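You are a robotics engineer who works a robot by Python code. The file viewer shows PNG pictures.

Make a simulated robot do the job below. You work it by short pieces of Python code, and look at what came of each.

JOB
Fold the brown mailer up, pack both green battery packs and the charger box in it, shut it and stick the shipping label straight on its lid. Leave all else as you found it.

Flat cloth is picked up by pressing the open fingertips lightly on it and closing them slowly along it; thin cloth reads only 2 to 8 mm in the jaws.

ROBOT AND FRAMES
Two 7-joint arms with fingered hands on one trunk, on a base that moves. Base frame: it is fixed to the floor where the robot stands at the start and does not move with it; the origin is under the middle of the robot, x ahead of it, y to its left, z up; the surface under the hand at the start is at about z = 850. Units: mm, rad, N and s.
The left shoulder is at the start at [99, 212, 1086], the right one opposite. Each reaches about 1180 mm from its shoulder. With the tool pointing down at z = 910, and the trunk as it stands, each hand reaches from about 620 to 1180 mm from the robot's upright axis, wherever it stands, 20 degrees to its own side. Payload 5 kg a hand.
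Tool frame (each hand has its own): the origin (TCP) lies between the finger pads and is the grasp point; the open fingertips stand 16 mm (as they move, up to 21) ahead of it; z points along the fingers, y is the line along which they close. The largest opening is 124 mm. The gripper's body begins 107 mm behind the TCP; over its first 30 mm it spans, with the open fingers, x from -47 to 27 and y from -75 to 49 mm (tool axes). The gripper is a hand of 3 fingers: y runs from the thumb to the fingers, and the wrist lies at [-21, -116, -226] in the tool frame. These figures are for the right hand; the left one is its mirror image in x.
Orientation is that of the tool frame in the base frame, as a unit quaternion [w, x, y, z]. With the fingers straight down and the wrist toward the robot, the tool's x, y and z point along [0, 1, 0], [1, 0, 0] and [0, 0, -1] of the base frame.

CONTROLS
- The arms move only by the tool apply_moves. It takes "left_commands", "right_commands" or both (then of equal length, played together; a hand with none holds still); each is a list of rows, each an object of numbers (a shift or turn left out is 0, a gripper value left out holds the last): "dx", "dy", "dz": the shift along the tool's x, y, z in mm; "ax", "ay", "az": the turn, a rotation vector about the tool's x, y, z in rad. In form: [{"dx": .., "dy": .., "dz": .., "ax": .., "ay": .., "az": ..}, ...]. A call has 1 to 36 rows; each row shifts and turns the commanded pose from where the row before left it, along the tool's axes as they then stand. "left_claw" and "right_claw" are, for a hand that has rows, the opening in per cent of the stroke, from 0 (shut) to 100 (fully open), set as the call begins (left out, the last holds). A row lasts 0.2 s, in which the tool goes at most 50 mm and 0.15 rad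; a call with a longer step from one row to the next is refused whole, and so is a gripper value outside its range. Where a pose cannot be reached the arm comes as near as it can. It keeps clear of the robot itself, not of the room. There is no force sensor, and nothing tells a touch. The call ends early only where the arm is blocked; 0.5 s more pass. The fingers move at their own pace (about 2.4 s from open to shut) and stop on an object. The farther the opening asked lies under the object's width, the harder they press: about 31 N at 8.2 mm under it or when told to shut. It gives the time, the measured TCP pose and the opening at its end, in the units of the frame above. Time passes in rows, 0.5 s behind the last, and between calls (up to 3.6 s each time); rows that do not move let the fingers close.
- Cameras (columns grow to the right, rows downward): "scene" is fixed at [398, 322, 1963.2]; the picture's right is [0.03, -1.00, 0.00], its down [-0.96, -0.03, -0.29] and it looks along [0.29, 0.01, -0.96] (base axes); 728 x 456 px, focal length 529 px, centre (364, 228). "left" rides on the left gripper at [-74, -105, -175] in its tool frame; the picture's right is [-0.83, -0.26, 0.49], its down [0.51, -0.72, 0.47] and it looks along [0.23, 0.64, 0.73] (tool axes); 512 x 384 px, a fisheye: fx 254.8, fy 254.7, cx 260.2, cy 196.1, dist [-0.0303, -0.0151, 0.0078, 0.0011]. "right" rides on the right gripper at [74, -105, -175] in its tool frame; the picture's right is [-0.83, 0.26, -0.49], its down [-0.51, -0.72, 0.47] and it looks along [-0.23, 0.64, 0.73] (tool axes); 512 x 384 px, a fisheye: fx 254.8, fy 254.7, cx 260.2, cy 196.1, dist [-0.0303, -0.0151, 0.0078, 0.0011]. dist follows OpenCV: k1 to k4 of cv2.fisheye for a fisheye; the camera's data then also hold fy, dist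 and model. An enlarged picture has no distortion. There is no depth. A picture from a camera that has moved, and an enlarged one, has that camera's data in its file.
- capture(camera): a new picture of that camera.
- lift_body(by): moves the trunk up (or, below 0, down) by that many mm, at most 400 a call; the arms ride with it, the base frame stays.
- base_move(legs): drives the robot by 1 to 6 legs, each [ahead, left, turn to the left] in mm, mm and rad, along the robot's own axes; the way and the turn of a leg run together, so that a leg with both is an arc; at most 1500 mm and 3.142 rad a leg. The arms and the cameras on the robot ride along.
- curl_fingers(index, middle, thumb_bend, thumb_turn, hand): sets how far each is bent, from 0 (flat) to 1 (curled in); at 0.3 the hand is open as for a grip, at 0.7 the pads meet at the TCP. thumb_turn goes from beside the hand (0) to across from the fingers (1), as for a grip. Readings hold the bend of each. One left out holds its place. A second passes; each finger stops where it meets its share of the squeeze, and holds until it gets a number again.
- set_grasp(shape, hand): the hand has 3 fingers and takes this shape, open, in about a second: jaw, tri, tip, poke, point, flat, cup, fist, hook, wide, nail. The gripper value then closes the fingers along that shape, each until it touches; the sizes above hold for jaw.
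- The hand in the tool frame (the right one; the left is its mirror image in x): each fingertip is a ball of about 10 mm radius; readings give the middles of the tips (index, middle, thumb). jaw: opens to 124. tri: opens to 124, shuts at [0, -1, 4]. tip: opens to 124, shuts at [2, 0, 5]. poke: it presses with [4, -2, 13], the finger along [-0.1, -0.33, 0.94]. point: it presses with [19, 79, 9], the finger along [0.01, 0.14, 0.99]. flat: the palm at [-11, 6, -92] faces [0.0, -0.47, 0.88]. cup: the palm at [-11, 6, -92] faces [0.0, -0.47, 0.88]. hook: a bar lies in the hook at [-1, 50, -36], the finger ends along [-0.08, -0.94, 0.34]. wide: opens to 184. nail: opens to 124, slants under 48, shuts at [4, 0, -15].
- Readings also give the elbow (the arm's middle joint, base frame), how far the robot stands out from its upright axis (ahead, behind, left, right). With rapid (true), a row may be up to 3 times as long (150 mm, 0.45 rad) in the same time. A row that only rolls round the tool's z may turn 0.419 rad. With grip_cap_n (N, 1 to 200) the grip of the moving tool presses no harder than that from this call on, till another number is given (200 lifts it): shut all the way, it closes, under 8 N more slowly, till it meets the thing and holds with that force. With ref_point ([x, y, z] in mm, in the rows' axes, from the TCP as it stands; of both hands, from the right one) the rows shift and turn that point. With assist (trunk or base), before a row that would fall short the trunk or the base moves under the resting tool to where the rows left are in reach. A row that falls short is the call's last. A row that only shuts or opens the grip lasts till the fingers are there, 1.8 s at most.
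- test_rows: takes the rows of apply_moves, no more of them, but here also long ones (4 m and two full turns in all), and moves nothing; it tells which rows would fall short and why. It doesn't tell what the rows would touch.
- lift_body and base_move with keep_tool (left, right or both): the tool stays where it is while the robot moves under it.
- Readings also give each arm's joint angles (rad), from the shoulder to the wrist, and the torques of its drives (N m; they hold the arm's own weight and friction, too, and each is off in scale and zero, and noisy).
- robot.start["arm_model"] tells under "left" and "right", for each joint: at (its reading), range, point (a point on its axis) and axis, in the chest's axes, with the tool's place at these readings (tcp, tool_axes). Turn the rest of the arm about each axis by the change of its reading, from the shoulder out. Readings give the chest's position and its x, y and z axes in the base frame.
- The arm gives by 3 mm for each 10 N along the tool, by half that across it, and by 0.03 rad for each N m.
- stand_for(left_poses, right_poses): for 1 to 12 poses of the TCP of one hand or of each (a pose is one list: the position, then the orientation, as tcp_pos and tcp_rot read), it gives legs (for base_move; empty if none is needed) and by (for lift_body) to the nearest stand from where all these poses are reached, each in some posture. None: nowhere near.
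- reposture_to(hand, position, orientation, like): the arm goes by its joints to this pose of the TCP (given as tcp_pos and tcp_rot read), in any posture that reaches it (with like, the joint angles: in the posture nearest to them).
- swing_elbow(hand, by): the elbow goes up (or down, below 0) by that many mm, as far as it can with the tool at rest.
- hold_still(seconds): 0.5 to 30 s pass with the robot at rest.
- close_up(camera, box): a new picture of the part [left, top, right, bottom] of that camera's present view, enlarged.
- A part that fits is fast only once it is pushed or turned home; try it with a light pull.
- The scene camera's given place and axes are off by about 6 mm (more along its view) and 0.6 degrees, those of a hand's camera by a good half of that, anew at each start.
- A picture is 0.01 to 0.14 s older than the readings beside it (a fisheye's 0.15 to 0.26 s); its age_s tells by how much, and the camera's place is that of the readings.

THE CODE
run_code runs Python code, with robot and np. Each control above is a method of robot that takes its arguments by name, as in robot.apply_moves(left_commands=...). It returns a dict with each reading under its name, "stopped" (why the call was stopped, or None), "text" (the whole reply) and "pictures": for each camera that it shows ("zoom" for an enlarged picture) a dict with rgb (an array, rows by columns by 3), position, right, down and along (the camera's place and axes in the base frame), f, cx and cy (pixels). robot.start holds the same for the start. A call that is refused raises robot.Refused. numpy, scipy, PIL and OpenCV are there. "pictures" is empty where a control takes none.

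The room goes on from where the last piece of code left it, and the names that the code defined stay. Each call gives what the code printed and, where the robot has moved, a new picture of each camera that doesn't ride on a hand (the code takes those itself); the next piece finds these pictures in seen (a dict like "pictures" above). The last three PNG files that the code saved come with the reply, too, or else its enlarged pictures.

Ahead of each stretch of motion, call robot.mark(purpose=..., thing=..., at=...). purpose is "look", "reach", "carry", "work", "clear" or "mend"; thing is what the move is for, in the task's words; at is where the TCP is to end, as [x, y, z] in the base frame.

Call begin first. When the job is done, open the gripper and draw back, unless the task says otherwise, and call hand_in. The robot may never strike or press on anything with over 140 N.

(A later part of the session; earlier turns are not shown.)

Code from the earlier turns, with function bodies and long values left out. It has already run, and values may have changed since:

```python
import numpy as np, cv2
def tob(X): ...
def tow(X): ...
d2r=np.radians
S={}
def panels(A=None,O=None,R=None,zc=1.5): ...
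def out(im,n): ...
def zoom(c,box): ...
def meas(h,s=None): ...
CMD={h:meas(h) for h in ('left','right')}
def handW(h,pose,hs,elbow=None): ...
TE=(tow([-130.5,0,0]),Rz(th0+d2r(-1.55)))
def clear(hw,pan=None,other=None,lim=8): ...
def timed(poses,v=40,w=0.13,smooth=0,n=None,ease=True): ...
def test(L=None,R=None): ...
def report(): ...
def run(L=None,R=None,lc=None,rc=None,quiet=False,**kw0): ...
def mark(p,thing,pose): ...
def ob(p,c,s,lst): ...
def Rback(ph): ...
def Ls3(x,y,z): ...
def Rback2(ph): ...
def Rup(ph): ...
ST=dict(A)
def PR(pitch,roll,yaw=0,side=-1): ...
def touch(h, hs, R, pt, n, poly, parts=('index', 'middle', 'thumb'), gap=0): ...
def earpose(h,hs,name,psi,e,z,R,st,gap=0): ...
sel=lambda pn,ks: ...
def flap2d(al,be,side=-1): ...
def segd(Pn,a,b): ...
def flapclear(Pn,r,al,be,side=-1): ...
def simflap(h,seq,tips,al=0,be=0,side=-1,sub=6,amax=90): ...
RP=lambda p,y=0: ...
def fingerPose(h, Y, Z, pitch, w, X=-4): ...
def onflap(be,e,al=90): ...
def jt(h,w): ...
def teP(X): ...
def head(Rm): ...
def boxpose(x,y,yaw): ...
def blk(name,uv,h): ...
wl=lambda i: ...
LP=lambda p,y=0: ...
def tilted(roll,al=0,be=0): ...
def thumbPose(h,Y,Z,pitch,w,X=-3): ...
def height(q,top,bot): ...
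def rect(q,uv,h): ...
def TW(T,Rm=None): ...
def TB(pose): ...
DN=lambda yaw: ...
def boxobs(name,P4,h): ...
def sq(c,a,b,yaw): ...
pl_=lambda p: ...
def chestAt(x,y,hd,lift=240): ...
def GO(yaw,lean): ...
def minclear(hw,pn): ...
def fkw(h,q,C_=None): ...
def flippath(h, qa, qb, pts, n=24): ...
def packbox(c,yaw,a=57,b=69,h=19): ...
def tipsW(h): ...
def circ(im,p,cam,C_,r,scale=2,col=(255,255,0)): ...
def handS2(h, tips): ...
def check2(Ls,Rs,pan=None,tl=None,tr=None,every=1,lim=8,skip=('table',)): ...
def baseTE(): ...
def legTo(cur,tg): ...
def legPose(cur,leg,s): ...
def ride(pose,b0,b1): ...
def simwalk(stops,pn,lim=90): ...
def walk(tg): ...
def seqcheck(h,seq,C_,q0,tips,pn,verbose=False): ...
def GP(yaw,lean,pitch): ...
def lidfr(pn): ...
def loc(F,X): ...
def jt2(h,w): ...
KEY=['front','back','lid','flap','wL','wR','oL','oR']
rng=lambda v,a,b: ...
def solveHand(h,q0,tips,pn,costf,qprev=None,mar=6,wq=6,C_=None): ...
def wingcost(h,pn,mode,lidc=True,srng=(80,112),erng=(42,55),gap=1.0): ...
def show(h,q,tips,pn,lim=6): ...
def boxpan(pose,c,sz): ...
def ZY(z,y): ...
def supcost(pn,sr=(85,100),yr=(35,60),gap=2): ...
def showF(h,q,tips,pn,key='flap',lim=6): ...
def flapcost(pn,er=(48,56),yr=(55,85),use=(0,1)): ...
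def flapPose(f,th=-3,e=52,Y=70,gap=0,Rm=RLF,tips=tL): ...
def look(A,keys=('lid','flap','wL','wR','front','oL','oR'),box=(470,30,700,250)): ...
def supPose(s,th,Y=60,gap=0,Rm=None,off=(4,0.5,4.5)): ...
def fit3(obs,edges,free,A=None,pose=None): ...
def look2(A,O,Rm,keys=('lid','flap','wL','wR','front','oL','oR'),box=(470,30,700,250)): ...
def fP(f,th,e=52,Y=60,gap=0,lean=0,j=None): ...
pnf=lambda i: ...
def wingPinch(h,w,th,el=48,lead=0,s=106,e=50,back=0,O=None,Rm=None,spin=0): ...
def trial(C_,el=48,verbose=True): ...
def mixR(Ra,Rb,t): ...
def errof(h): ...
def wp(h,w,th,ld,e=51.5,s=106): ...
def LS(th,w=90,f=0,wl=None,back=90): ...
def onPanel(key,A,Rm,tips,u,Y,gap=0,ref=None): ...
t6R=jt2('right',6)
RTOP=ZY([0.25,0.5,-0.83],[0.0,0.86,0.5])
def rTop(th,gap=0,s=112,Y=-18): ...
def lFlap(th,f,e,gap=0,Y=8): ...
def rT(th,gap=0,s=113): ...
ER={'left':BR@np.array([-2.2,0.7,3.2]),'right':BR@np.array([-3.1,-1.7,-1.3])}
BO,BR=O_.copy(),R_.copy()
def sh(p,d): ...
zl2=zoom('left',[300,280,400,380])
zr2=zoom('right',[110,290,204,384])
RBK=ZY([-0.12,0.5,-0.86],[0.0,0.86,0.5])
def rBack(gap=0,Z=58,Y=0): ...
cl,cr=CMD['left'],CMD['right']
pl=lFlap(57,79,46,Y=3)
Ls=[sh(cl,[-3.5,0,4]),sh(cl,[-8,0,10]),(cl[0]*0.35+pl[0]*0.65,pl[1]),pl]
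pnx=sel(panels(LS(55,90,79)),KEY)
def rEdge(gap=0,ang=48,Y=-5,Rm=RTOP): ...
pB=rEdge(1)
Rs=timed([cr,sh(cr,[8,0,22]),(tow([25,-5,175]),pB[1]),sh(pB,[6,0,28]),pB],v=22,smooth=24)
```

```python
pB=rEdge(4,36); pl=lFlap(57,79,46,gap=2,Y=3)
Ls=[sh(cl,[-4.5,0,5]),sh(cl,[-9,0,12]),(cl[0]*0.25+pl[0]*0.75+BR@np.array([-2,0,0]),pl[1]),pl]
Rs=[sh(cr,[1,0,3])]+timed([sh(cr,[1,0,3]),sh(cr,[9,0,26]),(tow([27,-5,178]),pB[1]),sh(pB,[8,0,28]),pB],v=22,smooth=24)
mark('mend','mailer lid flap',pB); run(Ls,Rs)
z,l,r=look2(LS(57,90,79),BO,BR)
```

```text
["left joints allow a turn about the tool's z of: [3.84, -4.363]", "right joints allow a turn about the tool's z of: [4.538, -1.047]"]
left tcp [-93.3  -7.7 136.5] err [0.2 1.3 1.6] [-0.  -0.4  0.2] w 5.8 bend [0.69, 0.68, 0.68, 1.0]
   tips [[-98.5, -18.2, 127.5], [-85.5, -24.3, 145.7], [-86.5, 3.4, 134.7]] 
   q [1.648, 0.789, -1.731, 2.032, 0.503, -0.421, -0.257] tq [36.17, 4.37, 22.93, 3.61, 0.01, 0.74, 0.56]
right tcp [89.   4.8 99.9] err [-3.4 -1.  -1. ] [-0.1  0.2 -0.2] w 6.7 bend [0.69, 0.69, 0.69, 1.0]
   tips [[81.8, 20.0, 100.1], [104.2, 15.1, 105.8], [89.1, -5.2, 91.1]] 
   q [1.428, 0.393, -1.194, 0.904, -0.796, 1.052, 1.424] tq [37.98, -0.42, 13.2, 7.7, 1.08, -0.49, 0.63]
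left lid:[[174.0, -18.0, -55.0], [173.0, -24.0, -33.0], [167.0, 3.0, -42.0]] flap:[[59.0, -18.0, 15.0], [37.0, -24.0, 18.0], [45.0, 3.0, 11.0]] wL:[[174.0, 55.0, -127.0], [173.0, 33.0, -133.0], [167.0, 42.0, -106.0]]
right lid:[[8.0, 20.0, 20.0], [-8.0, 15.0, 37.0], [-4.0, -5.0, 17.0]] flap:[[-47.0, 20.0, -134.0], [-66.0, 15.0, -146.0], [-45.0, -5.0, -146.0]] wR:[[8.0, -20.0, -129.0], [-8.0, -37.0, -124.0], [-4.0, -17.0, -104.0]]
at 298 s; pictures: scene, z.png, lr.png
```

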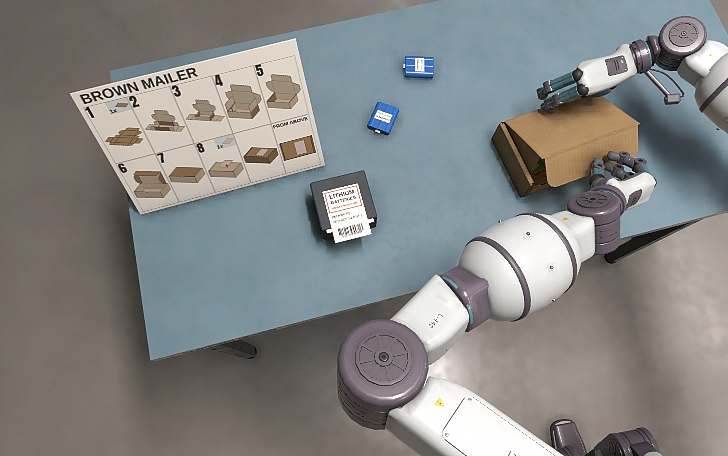

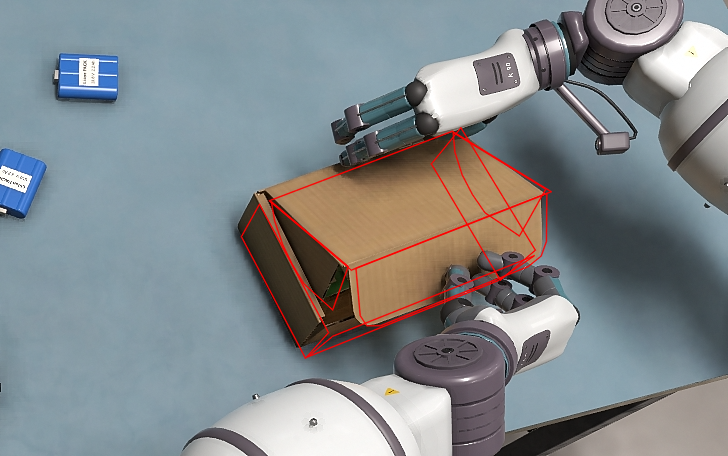

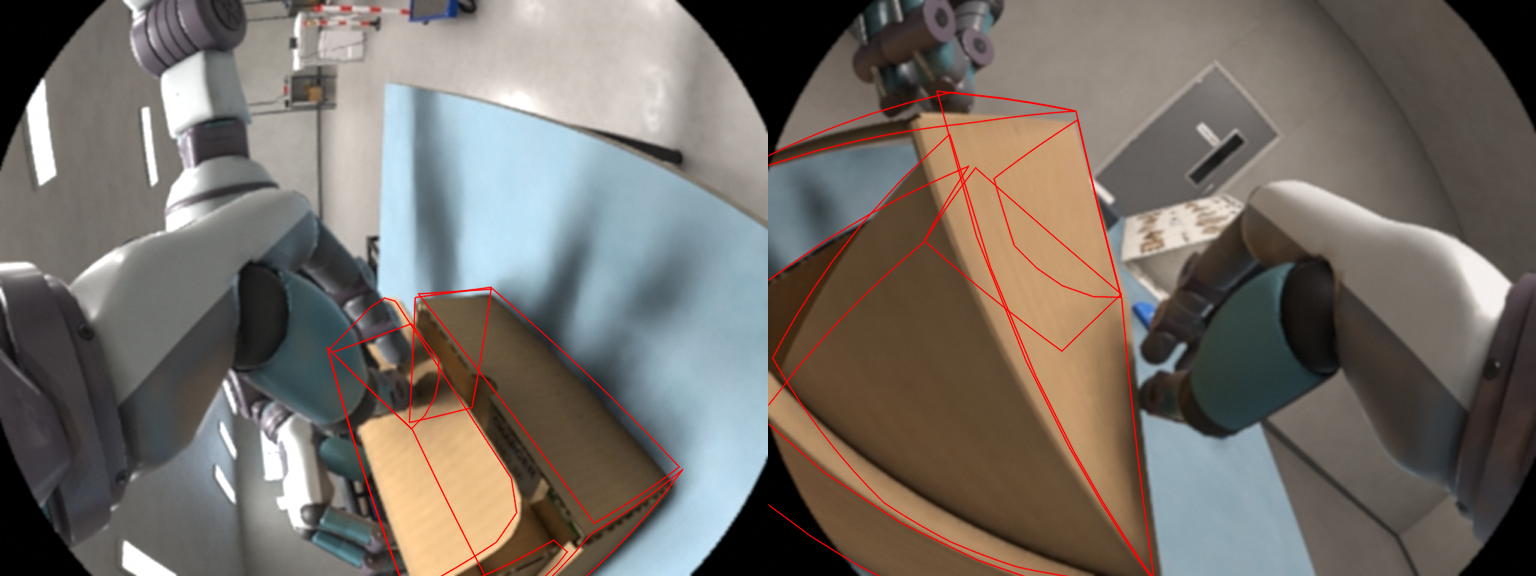

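```python
z1=zoom('scene',[480,80,660,215]); out(z1['rgb'],'a.png')
zl=zoom('left',[240,160,480,384]); out(zl['rgb'],'b.png')
zr=zoom('right',[190,170,320,300]); out(zr['rgb'],'c.png')
```

```text
at 298 s; pictures: a.png, b.png, c.png
```

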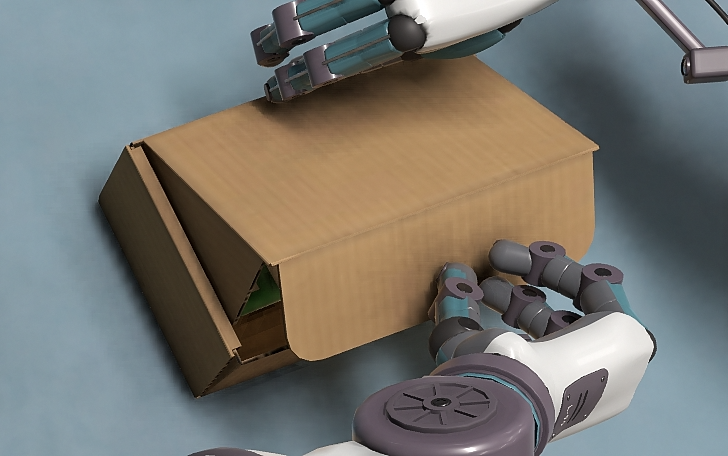

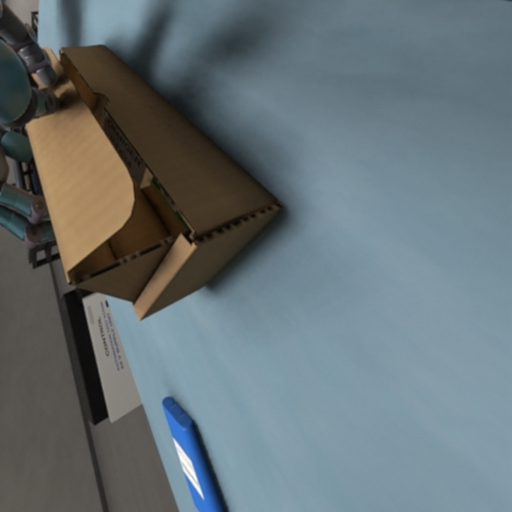

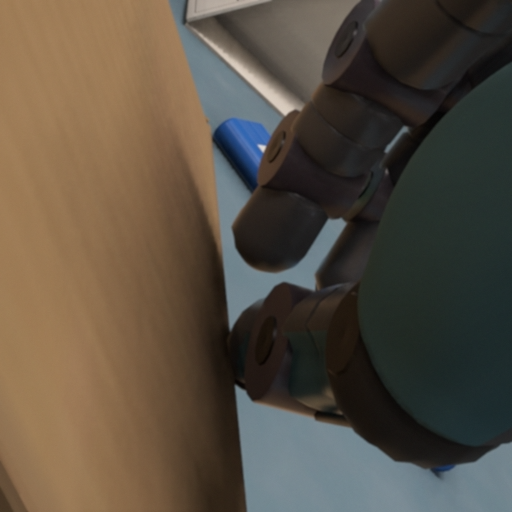

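```python
obs=ob(z1,'scene',1,[('bottom',3,196,397),('bottom',2,98,200),('oL',2,126,148),('lid',1,143,140),('lid',3,598,149),('lid',2,272,265),('front',2,243,362)])+ob(zl,'left',1,[('bottom',3,282,207),('bottom',2,207,286),('oL',2,141,320),('front',2,192,232),('front',3,61,49),('bottom',0,104,45),('flap',1,68,272)])
ed=ob(z1,'scene',1,[('flap',4,340,353),('flap',4,420,324),('flap',1,284,310),('flap',7,594,195)])+ob(zl,'left',1,[('flap',4,122,160),('flap',4,95,118),('flap',1,100,244),('front',2,150,173)])+ob(zr,'right',1,[('lid',0,213,160),('lid',0,243,480)])
A_,O_,R_=fit3(obs,ed,['x','y','yaw','lid','flap','front','back'],LS(60,90,76))
BO,BR=O_.copy(),R_.copy(); ST.update(A_); print(teP(BO).round(1),head(BR)-head(TE[1]))
pnn=panels(ST)
for k in ('lid','flap','front'): print(k,np.round([tob(x) for x in pnn[k]],0).tolist())
report()
z,l,r=look2(ST,BO,BR)
```

```text
{'x': 10.0, 'y': 0.2, 'yaw': -1.3, 'lid': 59.3, 'flap': 71.6, 'front': 86.0, 'back': 90.8} res [0.7 0.2 1.5 1.4 1.8 0.6 1.4 1.3 3.3 1.5 2.1 0.7 1.1 0.9] [-0.6 -0.1  0.3  0.3 -0.4 -0.3 -1.  -0.8 -1.  -1.1]
[234.5 -16.1   0. ] 6.607414157370457
lid [[76.0, -110.0, 79.0], [76.0, 110.0, 79.0], [-52.0, 110.0, 153.0], [-52.0, -110.0, 153.0]]
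flap [[-52.0, -105.0, 153.0], [-52.0, 105.0, 153.0], [-91.0, 105.0, 118.0], [-101.0, 99.0, 109.0], [-106.0, 84.0, 105.0], [-106.0, -84.0, 105.0], [-101.0, -99.0, 109.0], [-91.0, -105.0, 118.0]]
front [[-77.0, -118.0, 1.0], [-77.0, 118.0, 1.0], [-82.0, 118.0, 77.0], [-82.0, -118.0, 77.0]]
left tcp [-103.1  -10.2  136.5] err [0.2 1.3 1.6] [ 0.  -0.4  0.2] w 5.8 bend [0.69, 0.68, 0.68, 1.0]
   tips [[-108.1, -20.8, 127.5], [-94.9, -26.6, 145.7], [-96.5, 1.1, 134.7]] 
   q [1.648, 0.789, -1.731, 2.032, 0.503, -0.421, -0.257] tq [36.17, 4.37, 22.93, 3.61, 0.01, 0.74, 0.56]
right tcp [78.9  6.4 99.9] err [-3.4 -1.1 -1. ] [-0.1  0.2 -0.2] w 6.7 bend [0.69, 0.69, 0.69, 1.0]
   tips [[71.3, 21.5, 100.1], [93.9, 17.0, 105.8], [79.2, -3.6, 91.1]] 
   q [1.428, 0.393, -1.194, 0.904, -0.796, 1.052, 1.424] tq [37.98, -0.42, 13.2, 7.7, 1.08, -0.49, 0.63]
left lid:[[184.0, -21.0, -49.0], [181.0, -27.0, -27.0], [177.0, 1.0, -37.0]] flap:[[58.0, -21.0, 18.0], [36.0, -27.0, 23.0], [45.0, 1.0, 16.0]] wL:[[184.0, 49.0, -130.0], [181.0, 27.0, -136.0], [177.0, 37.0, -108.0]]
right lid:[[14.0, 21.0, 16.0], [-2.0, 17.0, 32.0], [3.0, -4.0, 12.0]] flap:[[-57.0, 21.0, -122.0], [-78.0, 17.0, -132.0], [-57.0, -4.0, -134.0]] wR:[[14.0, -16.0, -130.0], [-2.0, -32.0, -126.0], [3.0, -12.0, -105.0]]
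at 298 s; pictures: z.png, lr.png
```

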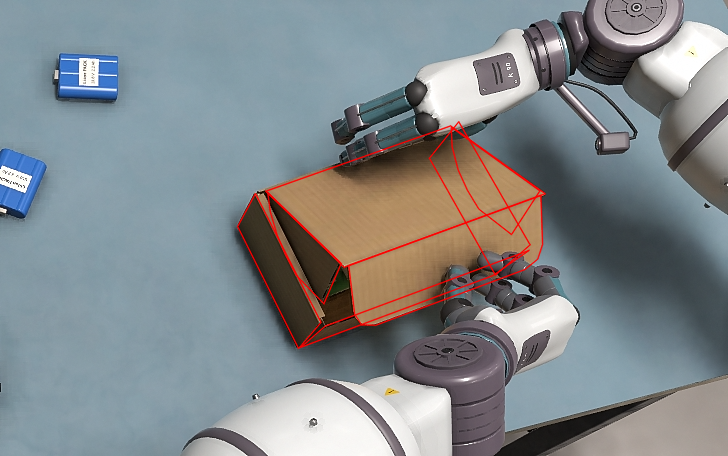

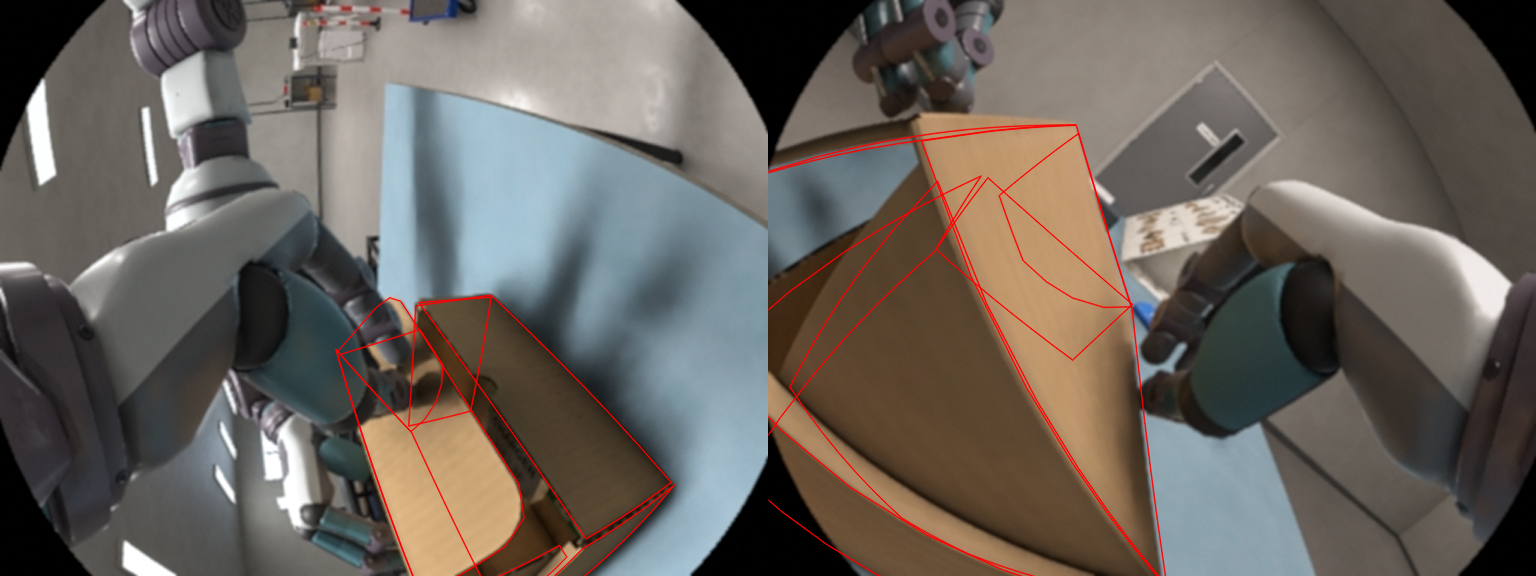

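```python
ER['left']=BR@np.array([-1.5,0.9,2.6])
cr=CMD['right']
TS3=[(60,72,45),(59.5,77,45),(59,85,44),(58.5,93,42),(58,100,40),(58,105,40),(58,107,40)]
Ls=[CMD['left']]+[lFlap(*x,gap=3,Y=1) for x in TS3[1:]]
Rs=[sh(cr,[0,0,-3]),sh(cr,[-0.5,0,-4.5])]
print([tob(p[0]).round(1).tolist() for p in Ls],tob(lFlap(*TS3[0],gap=3,Y=1)[0]).round(1))
mark('work','mailer lid flap',Ls[-1]); run(Ls,Rs)
z,l,r=look2(LS(58,90,105),BO,BR)
zl=zoom('left',[240,160,480,384]); out(zl['rgb'],'b.png')
```

```text
[[-103.3, -11.5, 134.9], [-97.3, -11.2, 130.6], [-92.7, -11.2, 127.3], [-87.2, -11.2, 125.5], [-82.2, -11.2, 124.9], [-79.3, -11.2, 122.6], [-78.1, -11.2, 121.7]] [-99.6 -11.2 132.8]
["left joints allow a turn about the tool's z of: [0.698, -4.712]", "right joints allow a turn about the tool's z of: [4.538, -0.873]"]
left tcp [-80.9  -9.9 124. ] err [-2.8  1.4  2.3] [-0.1 -0.6  0.6] w 5.1 bend [0.69, 0.68, 0.69, 1.0]
   tips [[-86.1, -20.4, 115.0], [-73.0, -26.4, 133.3], [-73.0, 0.7, 121.8]] 
   q [1.67, 0.768, -1.772, 1.958, 0.541, -0.347, -0.295] tq [39.18, 5.31, 24.93, 1.55, -0.34, 0.34, 0.34]
right tcp [78.   5.6 97.9] err [-3.8 -1.9  1.5] [ 0.   0.  -0.2] w 7.5 bend [0.69, 0.69, 0.68, 1.0]
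   tips [[70.4, 20.6, 98.1], [93.0, 16.2, 103.9], [79.6, -4.1, 89.4]] 
   q [1.428, 0.389, -1.194, 0.897, -0.796, 1.052, 1.419] tq [33.08, 1.64, 9.51, 5.59, 0.14, 0.36, 0.65]
left lid:[[157.0, -20.0, -56.0], [156.0, -26.0, -33.0], [150.0, 1.0, -43.0]] flap:[[52.0, -20.0, 24.0], [30.0, -26.0, 16.0], [41.0, 1.0, 13.0]] wL:[[157.0, 56.0, -129.0], [156.0, 33.0, -135.0], [150.0, 43.0, -108.0]]
right lid:[[16.0, 21.0, 13.0], [-0.0, 16.0, 30.0], [3.0, -4.0, 10.0]] flap:[[22.0, 21.0, -131.0], [10.0, 16.0, -151.0], [28.0, -4.0, -142.0]] wR:[[16.0, -13.0, -130.0], [-0.0, -30.0, -125.0], [3.0, -10.0, -105.0]]
at 300 s; pictures: scene, z.png, lr.png, b.png
```

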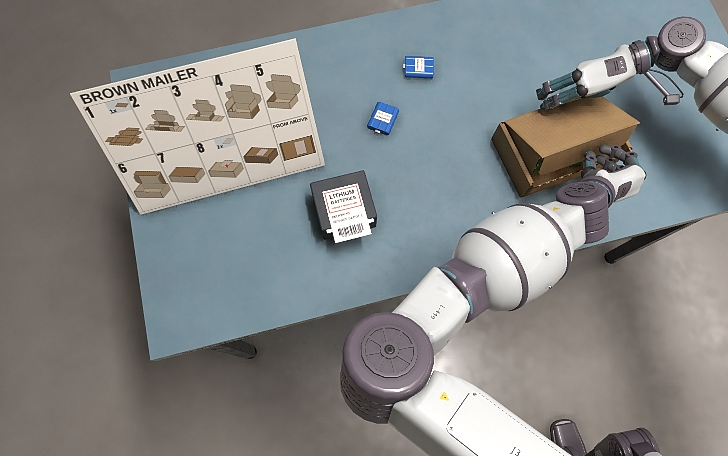

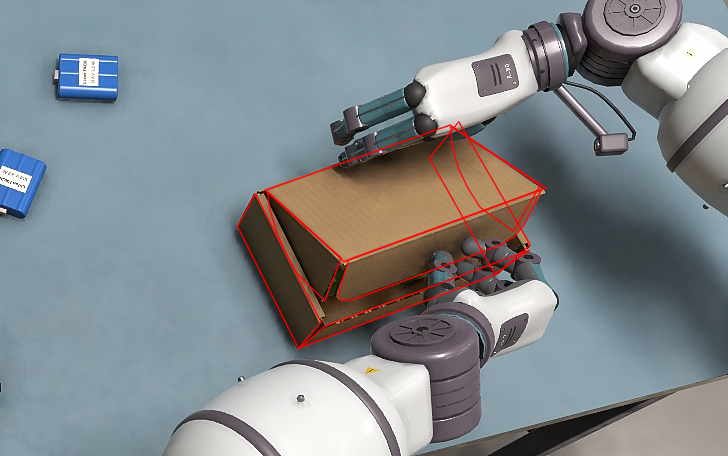

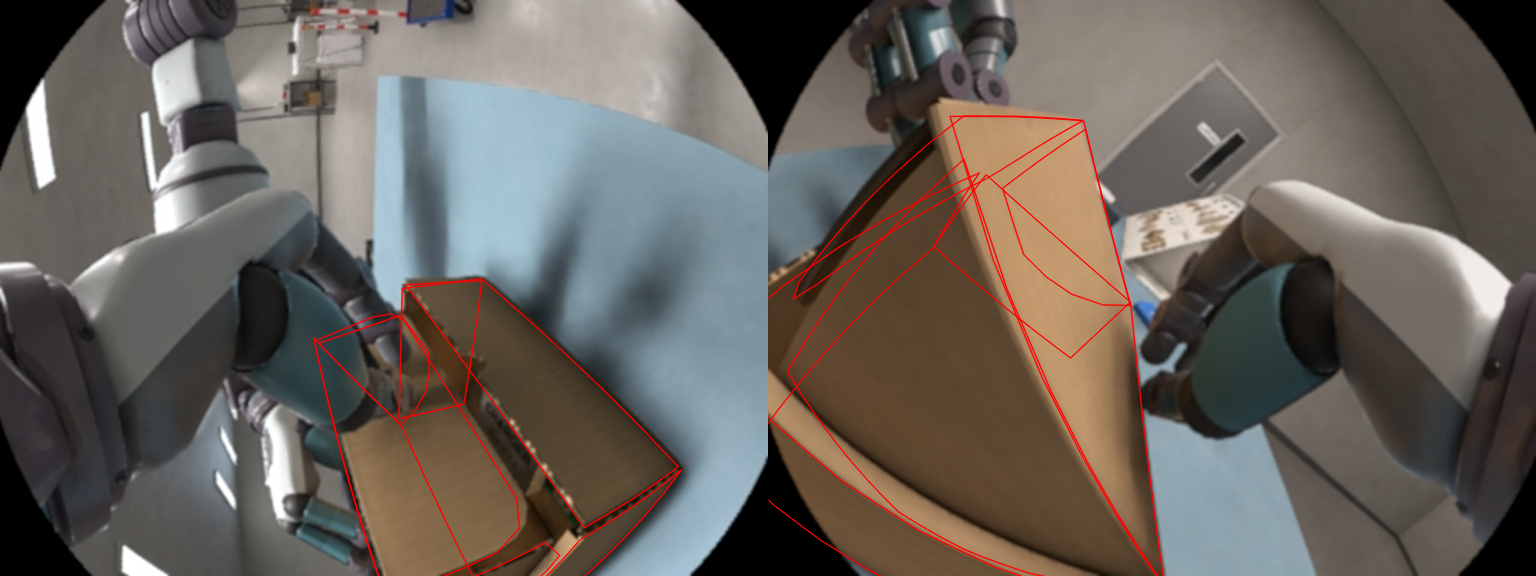

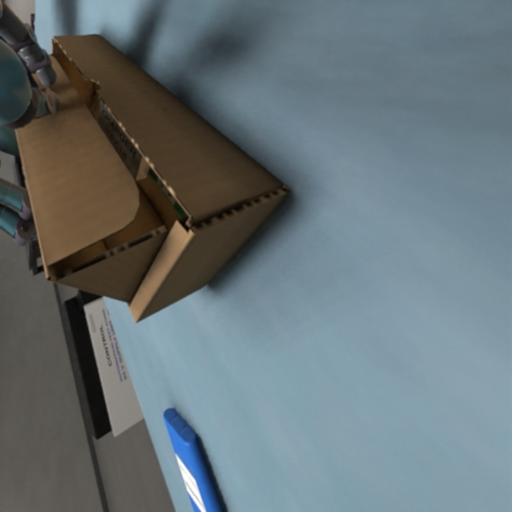

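```python
TS4=[(59.5,107,41),(61.5,107,42),(63.5,107,42),(65.5,107,42),(67.5,106,42),(69,105,42)]
Ls=[lFlap(*x,gap=3,Y=1) for x in TS4]; print([tob(p[0]).round(1).tolist() for p in Ls])
check2(Ls,None,sel(panels(ST),['front']),lim=14)
run(Ls,None)
z,l,r=look2(LS(68,90,103),BO,BR)
zl=zoom('left',[240,160,480,384]); out(zl['rgb'],'b.png')
```

```text
[[-79.4, -11.2, 116.8], [-80.9, -11.2, 110.5], [-81.9, -11.2, 105.2], [-82.8, -11.2, 99.8], [-84.1, -11.2, 94.7], [-85.2, -11.2, 91.0]]
0 L 0/0.57  | R 0/0.78 
1 L 0/0.58 index_tip-front:14 | R 0/0.78 
2 L 0/0.58 index-front:12 index_tip-front:9 | R 0/0.78 
3 L 0/0.58 index-front:7 index_tip-front:4 thumb-front:12 thumb_tip-front:11 | R 0/0.78 
4 L 0/0.59 index-front:4 index_tip-front:0 thumb-front:6 thumb_tip-front:5 | R 0/0.78 
5 L 0/0.59 index-front:2 index_tip-front:-2 middle_tip-front:12 thumb-front:2 thumb_tip-front:1 | R 0/0.78 
["left joints allow a turn about the tool's z of: [3.84, -4.712]"]
left tcp [-87.  -12.2  97.4] err [-1.8 -1.   6.4] [-0.4 -0.6  0.3] w 7.3 bend [0.69, 0.68, 0.67, 1.0]
   tips [[-91.3, -23.1, 87.8], [-79.2, -28.7, 106.8], [-79.4, 1.5, 94.7]] 
   q [1.6, 0.763, -1.747, 1.939, 0.489, -0.335, -0.291] tq [32.0, 6.22, 16.38, 2.38, 0.97, -0.7, 0.71]
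right tcp [78.5  8.9 99.9] err [-3.3  1.4  3.5] [-0.  -0.2 -0.3] w 8.0 bend [0.69, 0.69, 0.67, 1.0]
   tips [[71.0, 24.0, 100.1], [93.5, 19.5, 105.9], [79.5, -0.3, 90.8]] 
   q [1.426, 0.387, -1.194, 0.894, -0.794, 1.054, 1.415] tq [31.47, 3.5, 8.48, 4.99, -0.19, 1.02, 0.72]
left lid:[[159.0, -23.0, -55.0], [155.0, -29.0, -33.0], [151.0, 2.0, -44.0]] flap:[[51.0, -23.0, 23.0], [30.0, -29.0, 14.0], [42.0, 2.0, 13.0]] wL:[[159.0, 55.0, -132.0], [155.0, 33.0, -138.0], [151.0, 44.0, -107.0]]
right lid:[[13.0, 24.0, 17.0], [-5.0, 20.0, 31.0], [2.0, -0.0, 12.0]] flap:[[13.0, 24.0, -135.0], [4.0, 20.0, -156.0], [21.0, -0.0, -145.0]] wR:[[13.0, -17.0, -133.0], [-5.0, -31.0, -129.0], [2.0, -12.0, -109.0]]
at 301 s; pictures: scene, z.png, lr.png, b.png
```

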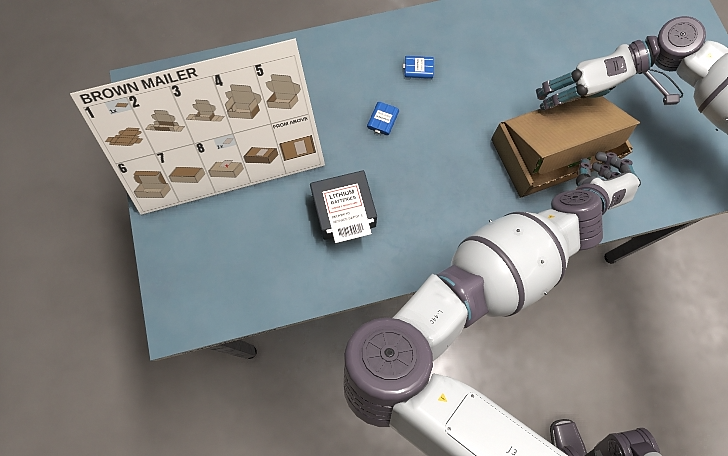

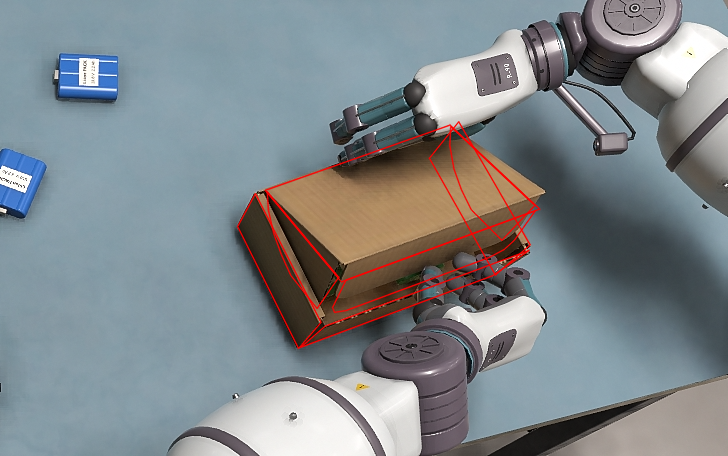

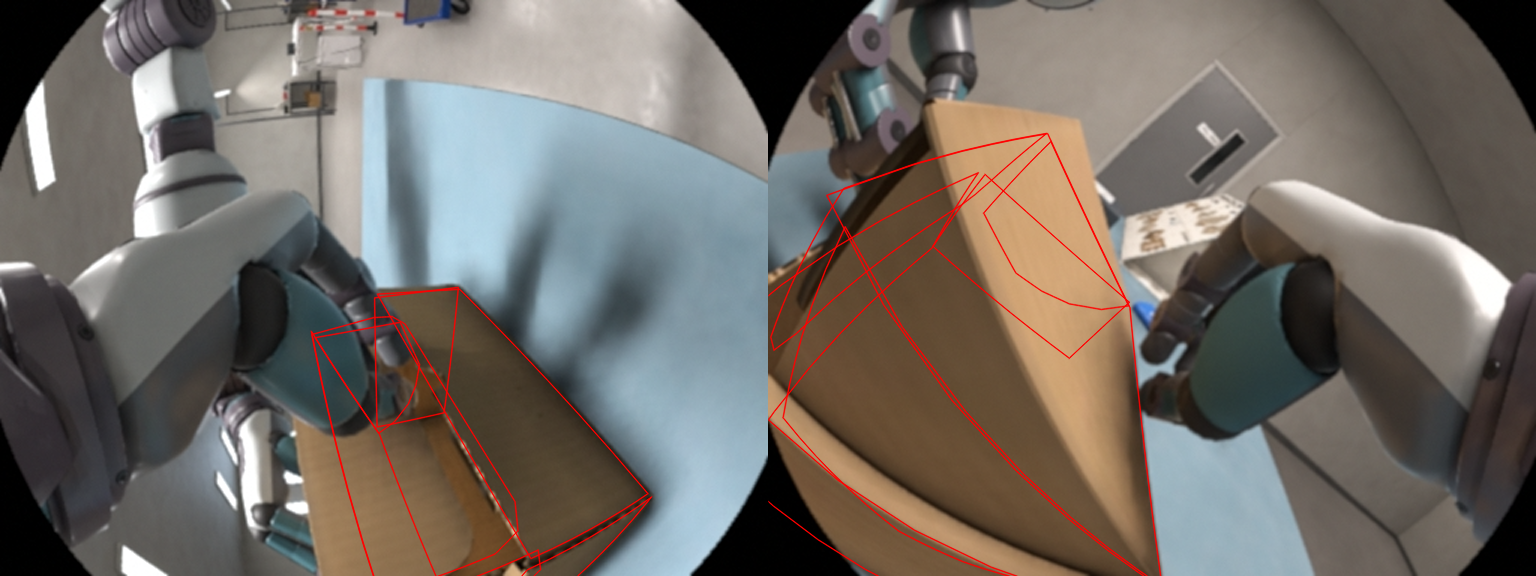

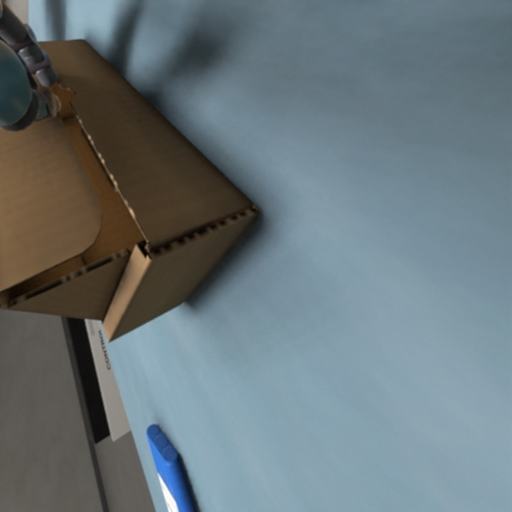

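```python
ER['right']=BR@np.array([-3.1,-1.2,-1.5])
cr=CMD['right']; p0=rT(58,8,116)
Rs=timed([cr,sh(cr,[0,0,24]),(tow([20,-4,168]),p0[1]),p0],v=24,smooth=24)
Rs+=[rT(t,2,s) for t,s in ((58,116),(60.5,117),(63.5,118),(66.5,119),(69,120),(70.5,120))]
pnx=sel(panels(LS(58,90,108)),KEY)
check2(None,Rs[:-5],sel(pnx,['lid']),lim=14); test(None,Rs)
print(clear(handW('left',meas('left'),handS2('left',S['left_fingertips'])),None,handW('right',Rs[-1],handS2('right',t6R))))
```

```text
0 L 0/0.59  | R 0/0.78 index_tip-lid:11 thumb-lid:8 thumb_tip-lid:8
1 L 0/0.59  | R 0/0.83 
2 L 0/0.59  | R 0/0.89 
3 L 0/0.59  | R 0/0.94 
4 L 0/0.59  | R 0/0.99 
5 L 0/0.59  | R 0/1.03 
6 L 0/0.59  | R 0/1.05 thumb-lid:10 thumb_tip-lid:11
7 L 0/0.59  | R 0/1.05 index-lid:11 index_tip-lid:9 thumb-lid:4 thumb_tip-lid:5
every row is in reach
right fingertips at the last pose, as now bent (base frame): [[896.0, -121.0, 990.0], [919.0, -116.0, 996.0], [913.0, -141.0, 981.0]]
HANDS middle_tip-thumb:34
at 301 s; pictures: scene
```

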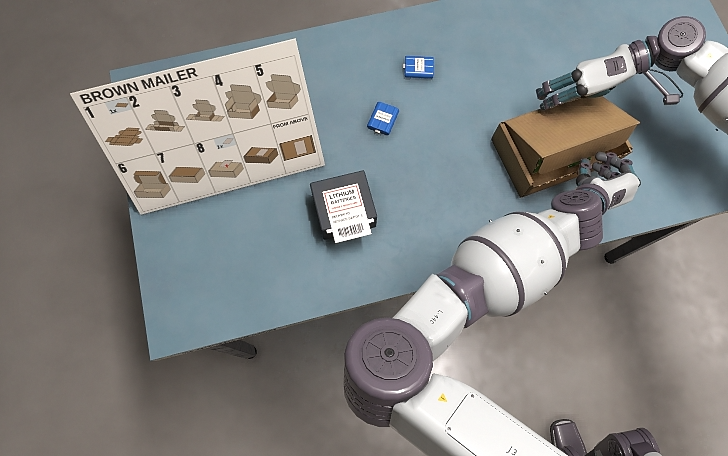

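```python
mark('reach','mailer lid',Rs[-6]); run(None,Rs[:-5])
z,l,r=look2(LS(58,90,108),BO,BR)
```

```text
["right joints allow a turn about the tool's z of: [4.363, -6.283]"]
left tcp [-86.9 -12.6  97.5] err [-1.7 -1.4  6.5] [-0.4 -0.5  0.4] w 6.8 bend [0.7, 0.68, 0.68, 1.0]
   tips [[-92.1, -21.5, 88.9], [-79.0, -29.1, 106.9], [-79.9, -1.3, 95.4]] 
   q [1.602, 0.763, -1.747, 1.941, 0.489, -0.337, -0.291] tq [32.35, 6.12, 17.45, 2.77, 0.8, -0.52, 0.72]
right tcp [-15.2  -8.7 159.7] err [-3.3 -1.5 -2.9] [-0.1  0.2 -0.3] w 8.0 bend [0.69, 0.69, 0.67, 1.0]
   tips [[-22.4, 6.6, 159.9], [0.0, 1.6, 165.6], [-14.7, -18.7, 149.9]] 
   q [1.408, 0.658, -1.222, 1.395, -0.834, 0.864, 1.648] tq [34.1, 5.09, 18.58, 7.49, 1.18, -1.25, 0.64]
left lid:[[149.0, -21.0, -81.0], [147.0, -29.0, -59.0], [142.0, -1.0, -69.0]] flap:[[77.0, -21.0, 26.0], [56.0, -29.0, 17.0], [68.0, -1.0, 16.0]] wL:[[149.0, 81.0, -130.0], [147.0, 59.0, -138.0], [142.0, 69.0, -110.0]]
right lid:[[127.0, 7.0, 16.0], [111.0, 2.0, 33.0], [115.0, -19.0, 12.0]] flap:[[-9.0, 7.0, -25.0], [-20.0, 2.0, -45.0], [-1.0, -19.0, -34.0]] wR:[[127.0, -16.0, -116.0], [111.0, -33.0, -111.0], [115.0, -12.0, -90.0]]
at 304 s; pictures: scene, z.png, lr.png
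```

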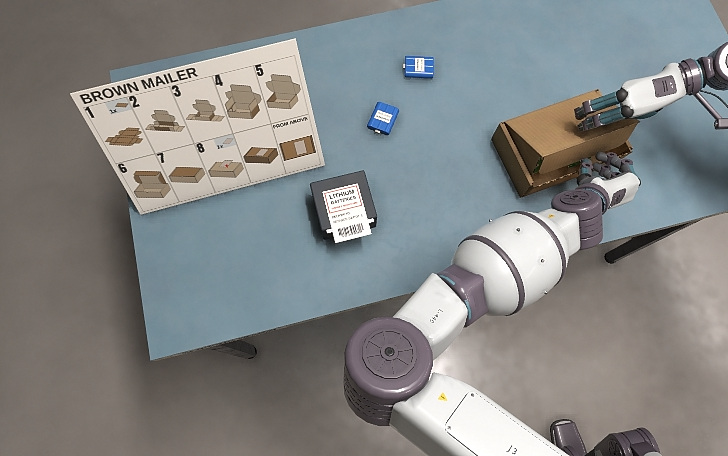

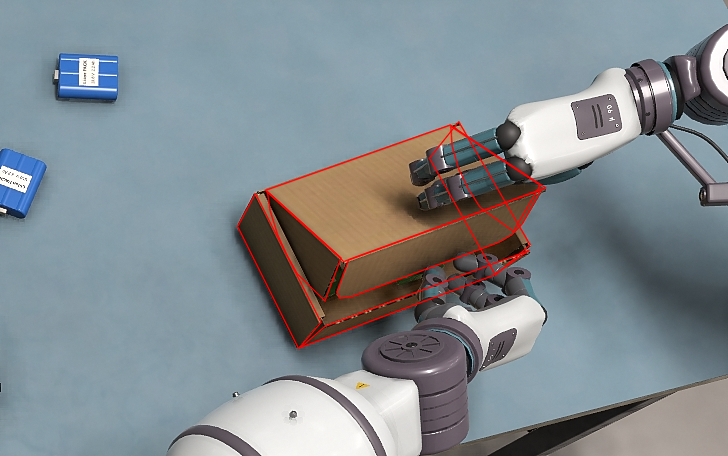

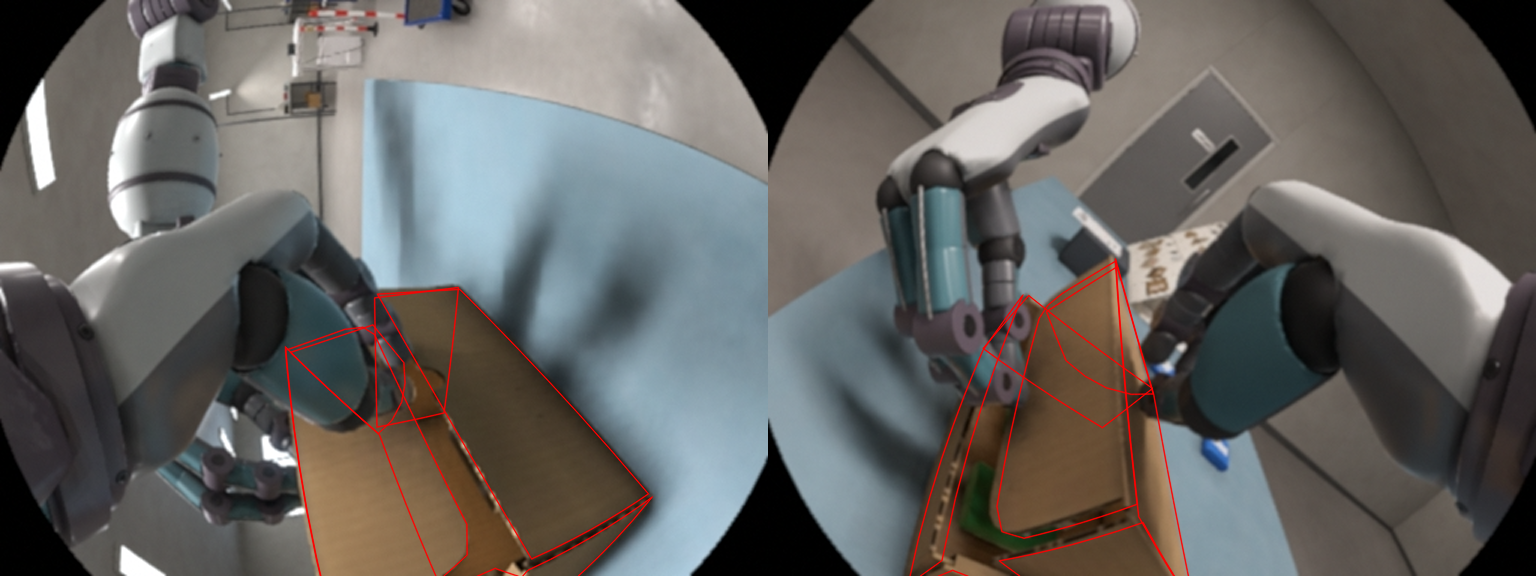

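```python
mark('work','mailer lid',rT(91,0,120)); run(None,Rs[-5:])
z,l,r=look2(LS(70.5,90,100),BO,BR)
zr=zoom('right',[60,160,284,384]); out(zr['rgb'],'b.png')
```

```text
["right joints allow a turn about the tool's z of: [4.363, -6.283]"]
left tcp [-87.1 -11.7  97.6] err [-1.8 -0.5  6.6] [-0.5 -0.5  0.5] w 5.7 bend [0.69, 0.68, 0.68, 1.0]
   tips [[-91.5, -22.5, 88.6], [-79.1, -28.2, 107.0], [-80.7, 1.1, 94.5]] 
   q [1.599, 0.764, -1.744, 1.943, 0.487, -0.337, -0.29] tq [31.76, 4.36, 16.8, 2.96, 0.76, -0.22, 0.68]
right tcp [-32.   -8.3 140.8] err [-2.7 -1.2 -1.7] [-0.  -0.1 -0.5] w 6.6 bend [0.69, 0.69, 0.68, 1.0]
   tips [[-39.1, 7.0, 141.0], [-16.7, 1.9, 146.8], [-31.0, -16.9, 132.4]] 
   q [1.374, 0.682, -1.223, 1.438, -0.84, 0.836, 1.63] tq [30.79, 5.06, 15.35, 7.64, 0.99, 0.5, 0.76]
left lid:[[162.0, -22.0, -47.0], [157.0, -28.0, -26.0], [154.0, 1.0, -38.0]] flap:[[44.0, -22.0, 22.0], [24.0, -28.0, 13.0], [36.0, 1.0, 12.0]] wL:[[162.0, 47.0, -131.0], [157.0, 26.0, -137.0], [154.0, 38.0, -108.0]]
right lid:[[130.0, 7.0, 20.0], [111.0, 2.0, 33.0], [120.0, -17.0, 14.0]] flap:[[-16.0, 7.0, -21.0], [-26.0, 2.0, -42.0], [-9.0, -17.0, -30.0]] wR:[[130.0, -20.0, -116.0], [111.0, -33.0, -111.0], [120.0, -14.0, -92.0]]
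at 306 s; pictures: scene, z.png, lr.png, b.png
```

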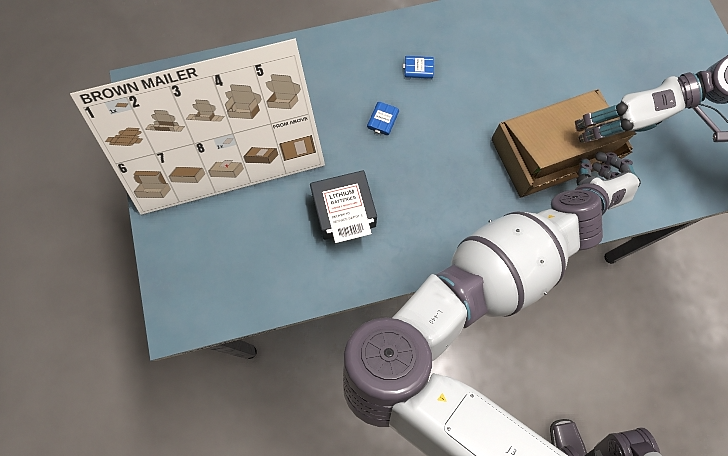

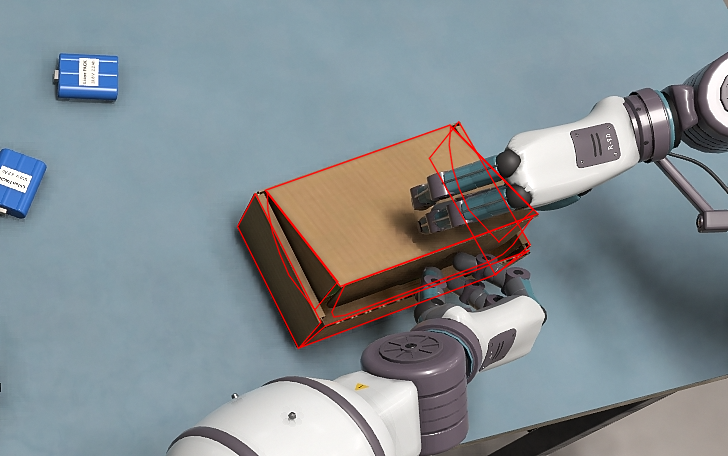

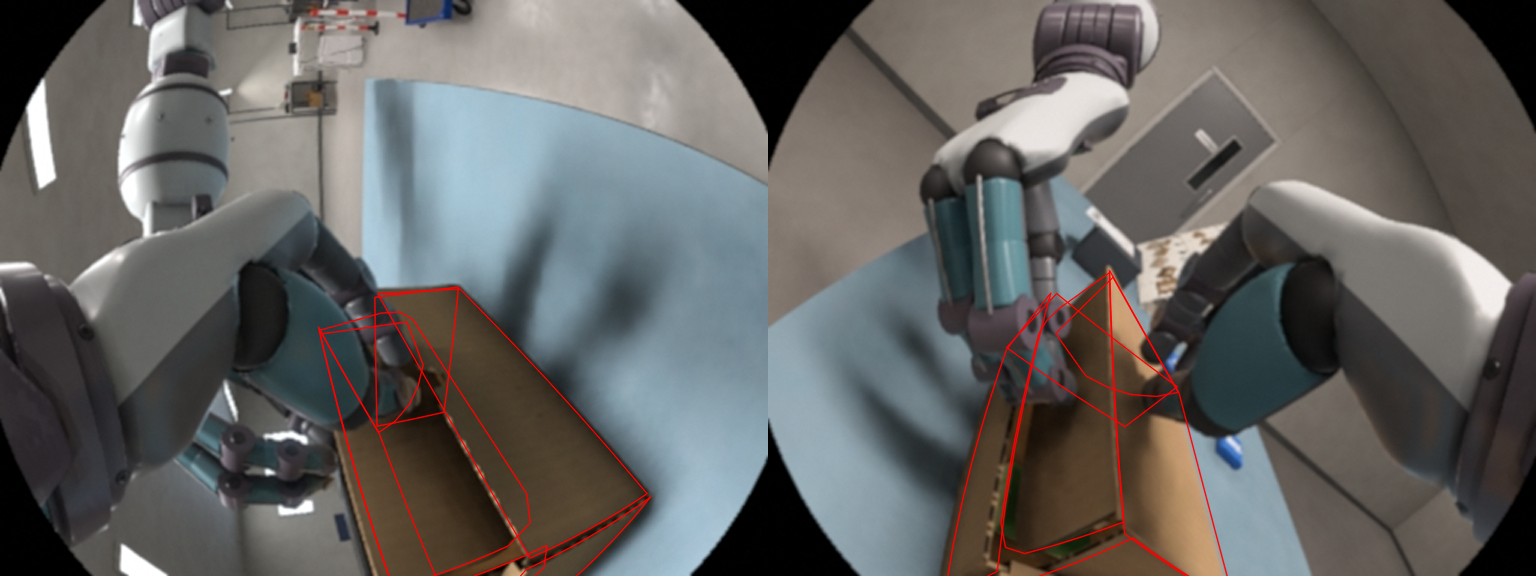

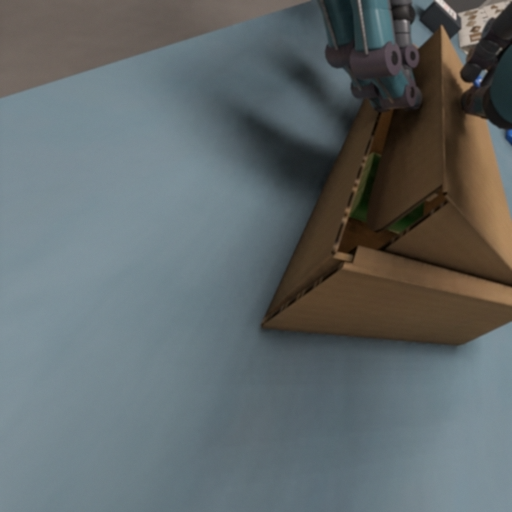

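```python
cl=CMD['left']
Ls=timed([cl,sh(cl,[-4,0,10]),sh(cl,[-28,6,18]),sh(cl,[-50,40,24])],v=16,smooth=12)
ER['right']=BR@np.array([-2.8,-1.2,-1.0])
Rs=[rT(t,2,s) for t,s in ((71,120),(72.5,120),(75,121),(78.5,122),(82,123),(85,124),(87.5,125),(89.5,126),(90.5,126))]
print(len(Ls),tob(Rs[-1][0]).round(1))
mark('work','mailer lid',Rs[-1]); run(Ls,Rs)
z,l,r=look2(LS(90,90,90),BO,BR)
zl=zoom('left',[240,160,480,384]); out(zl['rgb'],'b.png')
```

```text
7 [-47.1  -7.2 101.6]
["left joints allow a turn about the tool's z of: [3.84, -1.92]", "right joints allow a turn about the tool's z of: [4.363, -6.283]"]
left tcp [-137.3   30.   117.7] err [-2.1  1.3  2.7] [ 0.  -0.3  0.5] w 5.7 bend [0.68, 0.68, 0.68, 1.0]
   tips [[-142.9, 19.0, 107.9], [-129.3, 13.5, 126.9], [-130.0, 42.3, 115.2]] 
   q [1.592, 0.888, -1.731, 2.11, 0.466, -0.391, -0.288] tq [34.5, 5.44, 22.79, 5.22, 0.03, 1.0, 0.56]
right tcp [-48.8  -8.  100.8] err [-1.7 -0.8 -0.8] [ 0.   0.1 -0.3] w 5.6 bend [0.69, 0.69, 0.69, 1.0]
   tips [[-56.0, 7.3, 101.0], [-33.5, 2.3, 106.8], [-47.1, -17.9, 91.4]] 
   q [1.314, 0.693, -1.225, 1.456, -0.841, 0.81, 1.585] tq [31.06, 6.56, 16.41, 7.95, 0.92, -0.66, 0.62]
left lid:[[220.0, 19.0, 29.0], [206.0, 13.0, 48.0], [207.0, 42.0, 36.0]] flap:[[-29.0, 19.0, 72.0], [-48.0, 13.0, 58.0], [-36.0, 42.0, 59.0]] wL:[[220.0, -29.0, -90.0], [206.0, -48.0, -96.0], [207.0, -36.0, -67.0]]
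right lid:[[133.0, 7.0, 22.0], [111.0, 2.0, 28.0], [124.0, -18.0, 12.0]] flap:[[-22.0, 7.0, -15.0], [-28.0, 2.0, -37.0], [-12.0, -18.0, -24.0]] wR:[[133.0, -22.0, -116.0], [111.0, -28.0, -111.0], [124.0, -12.0, -91.0]]
at 308 s; pictures: scene, z.png, lr.png, b.png
```

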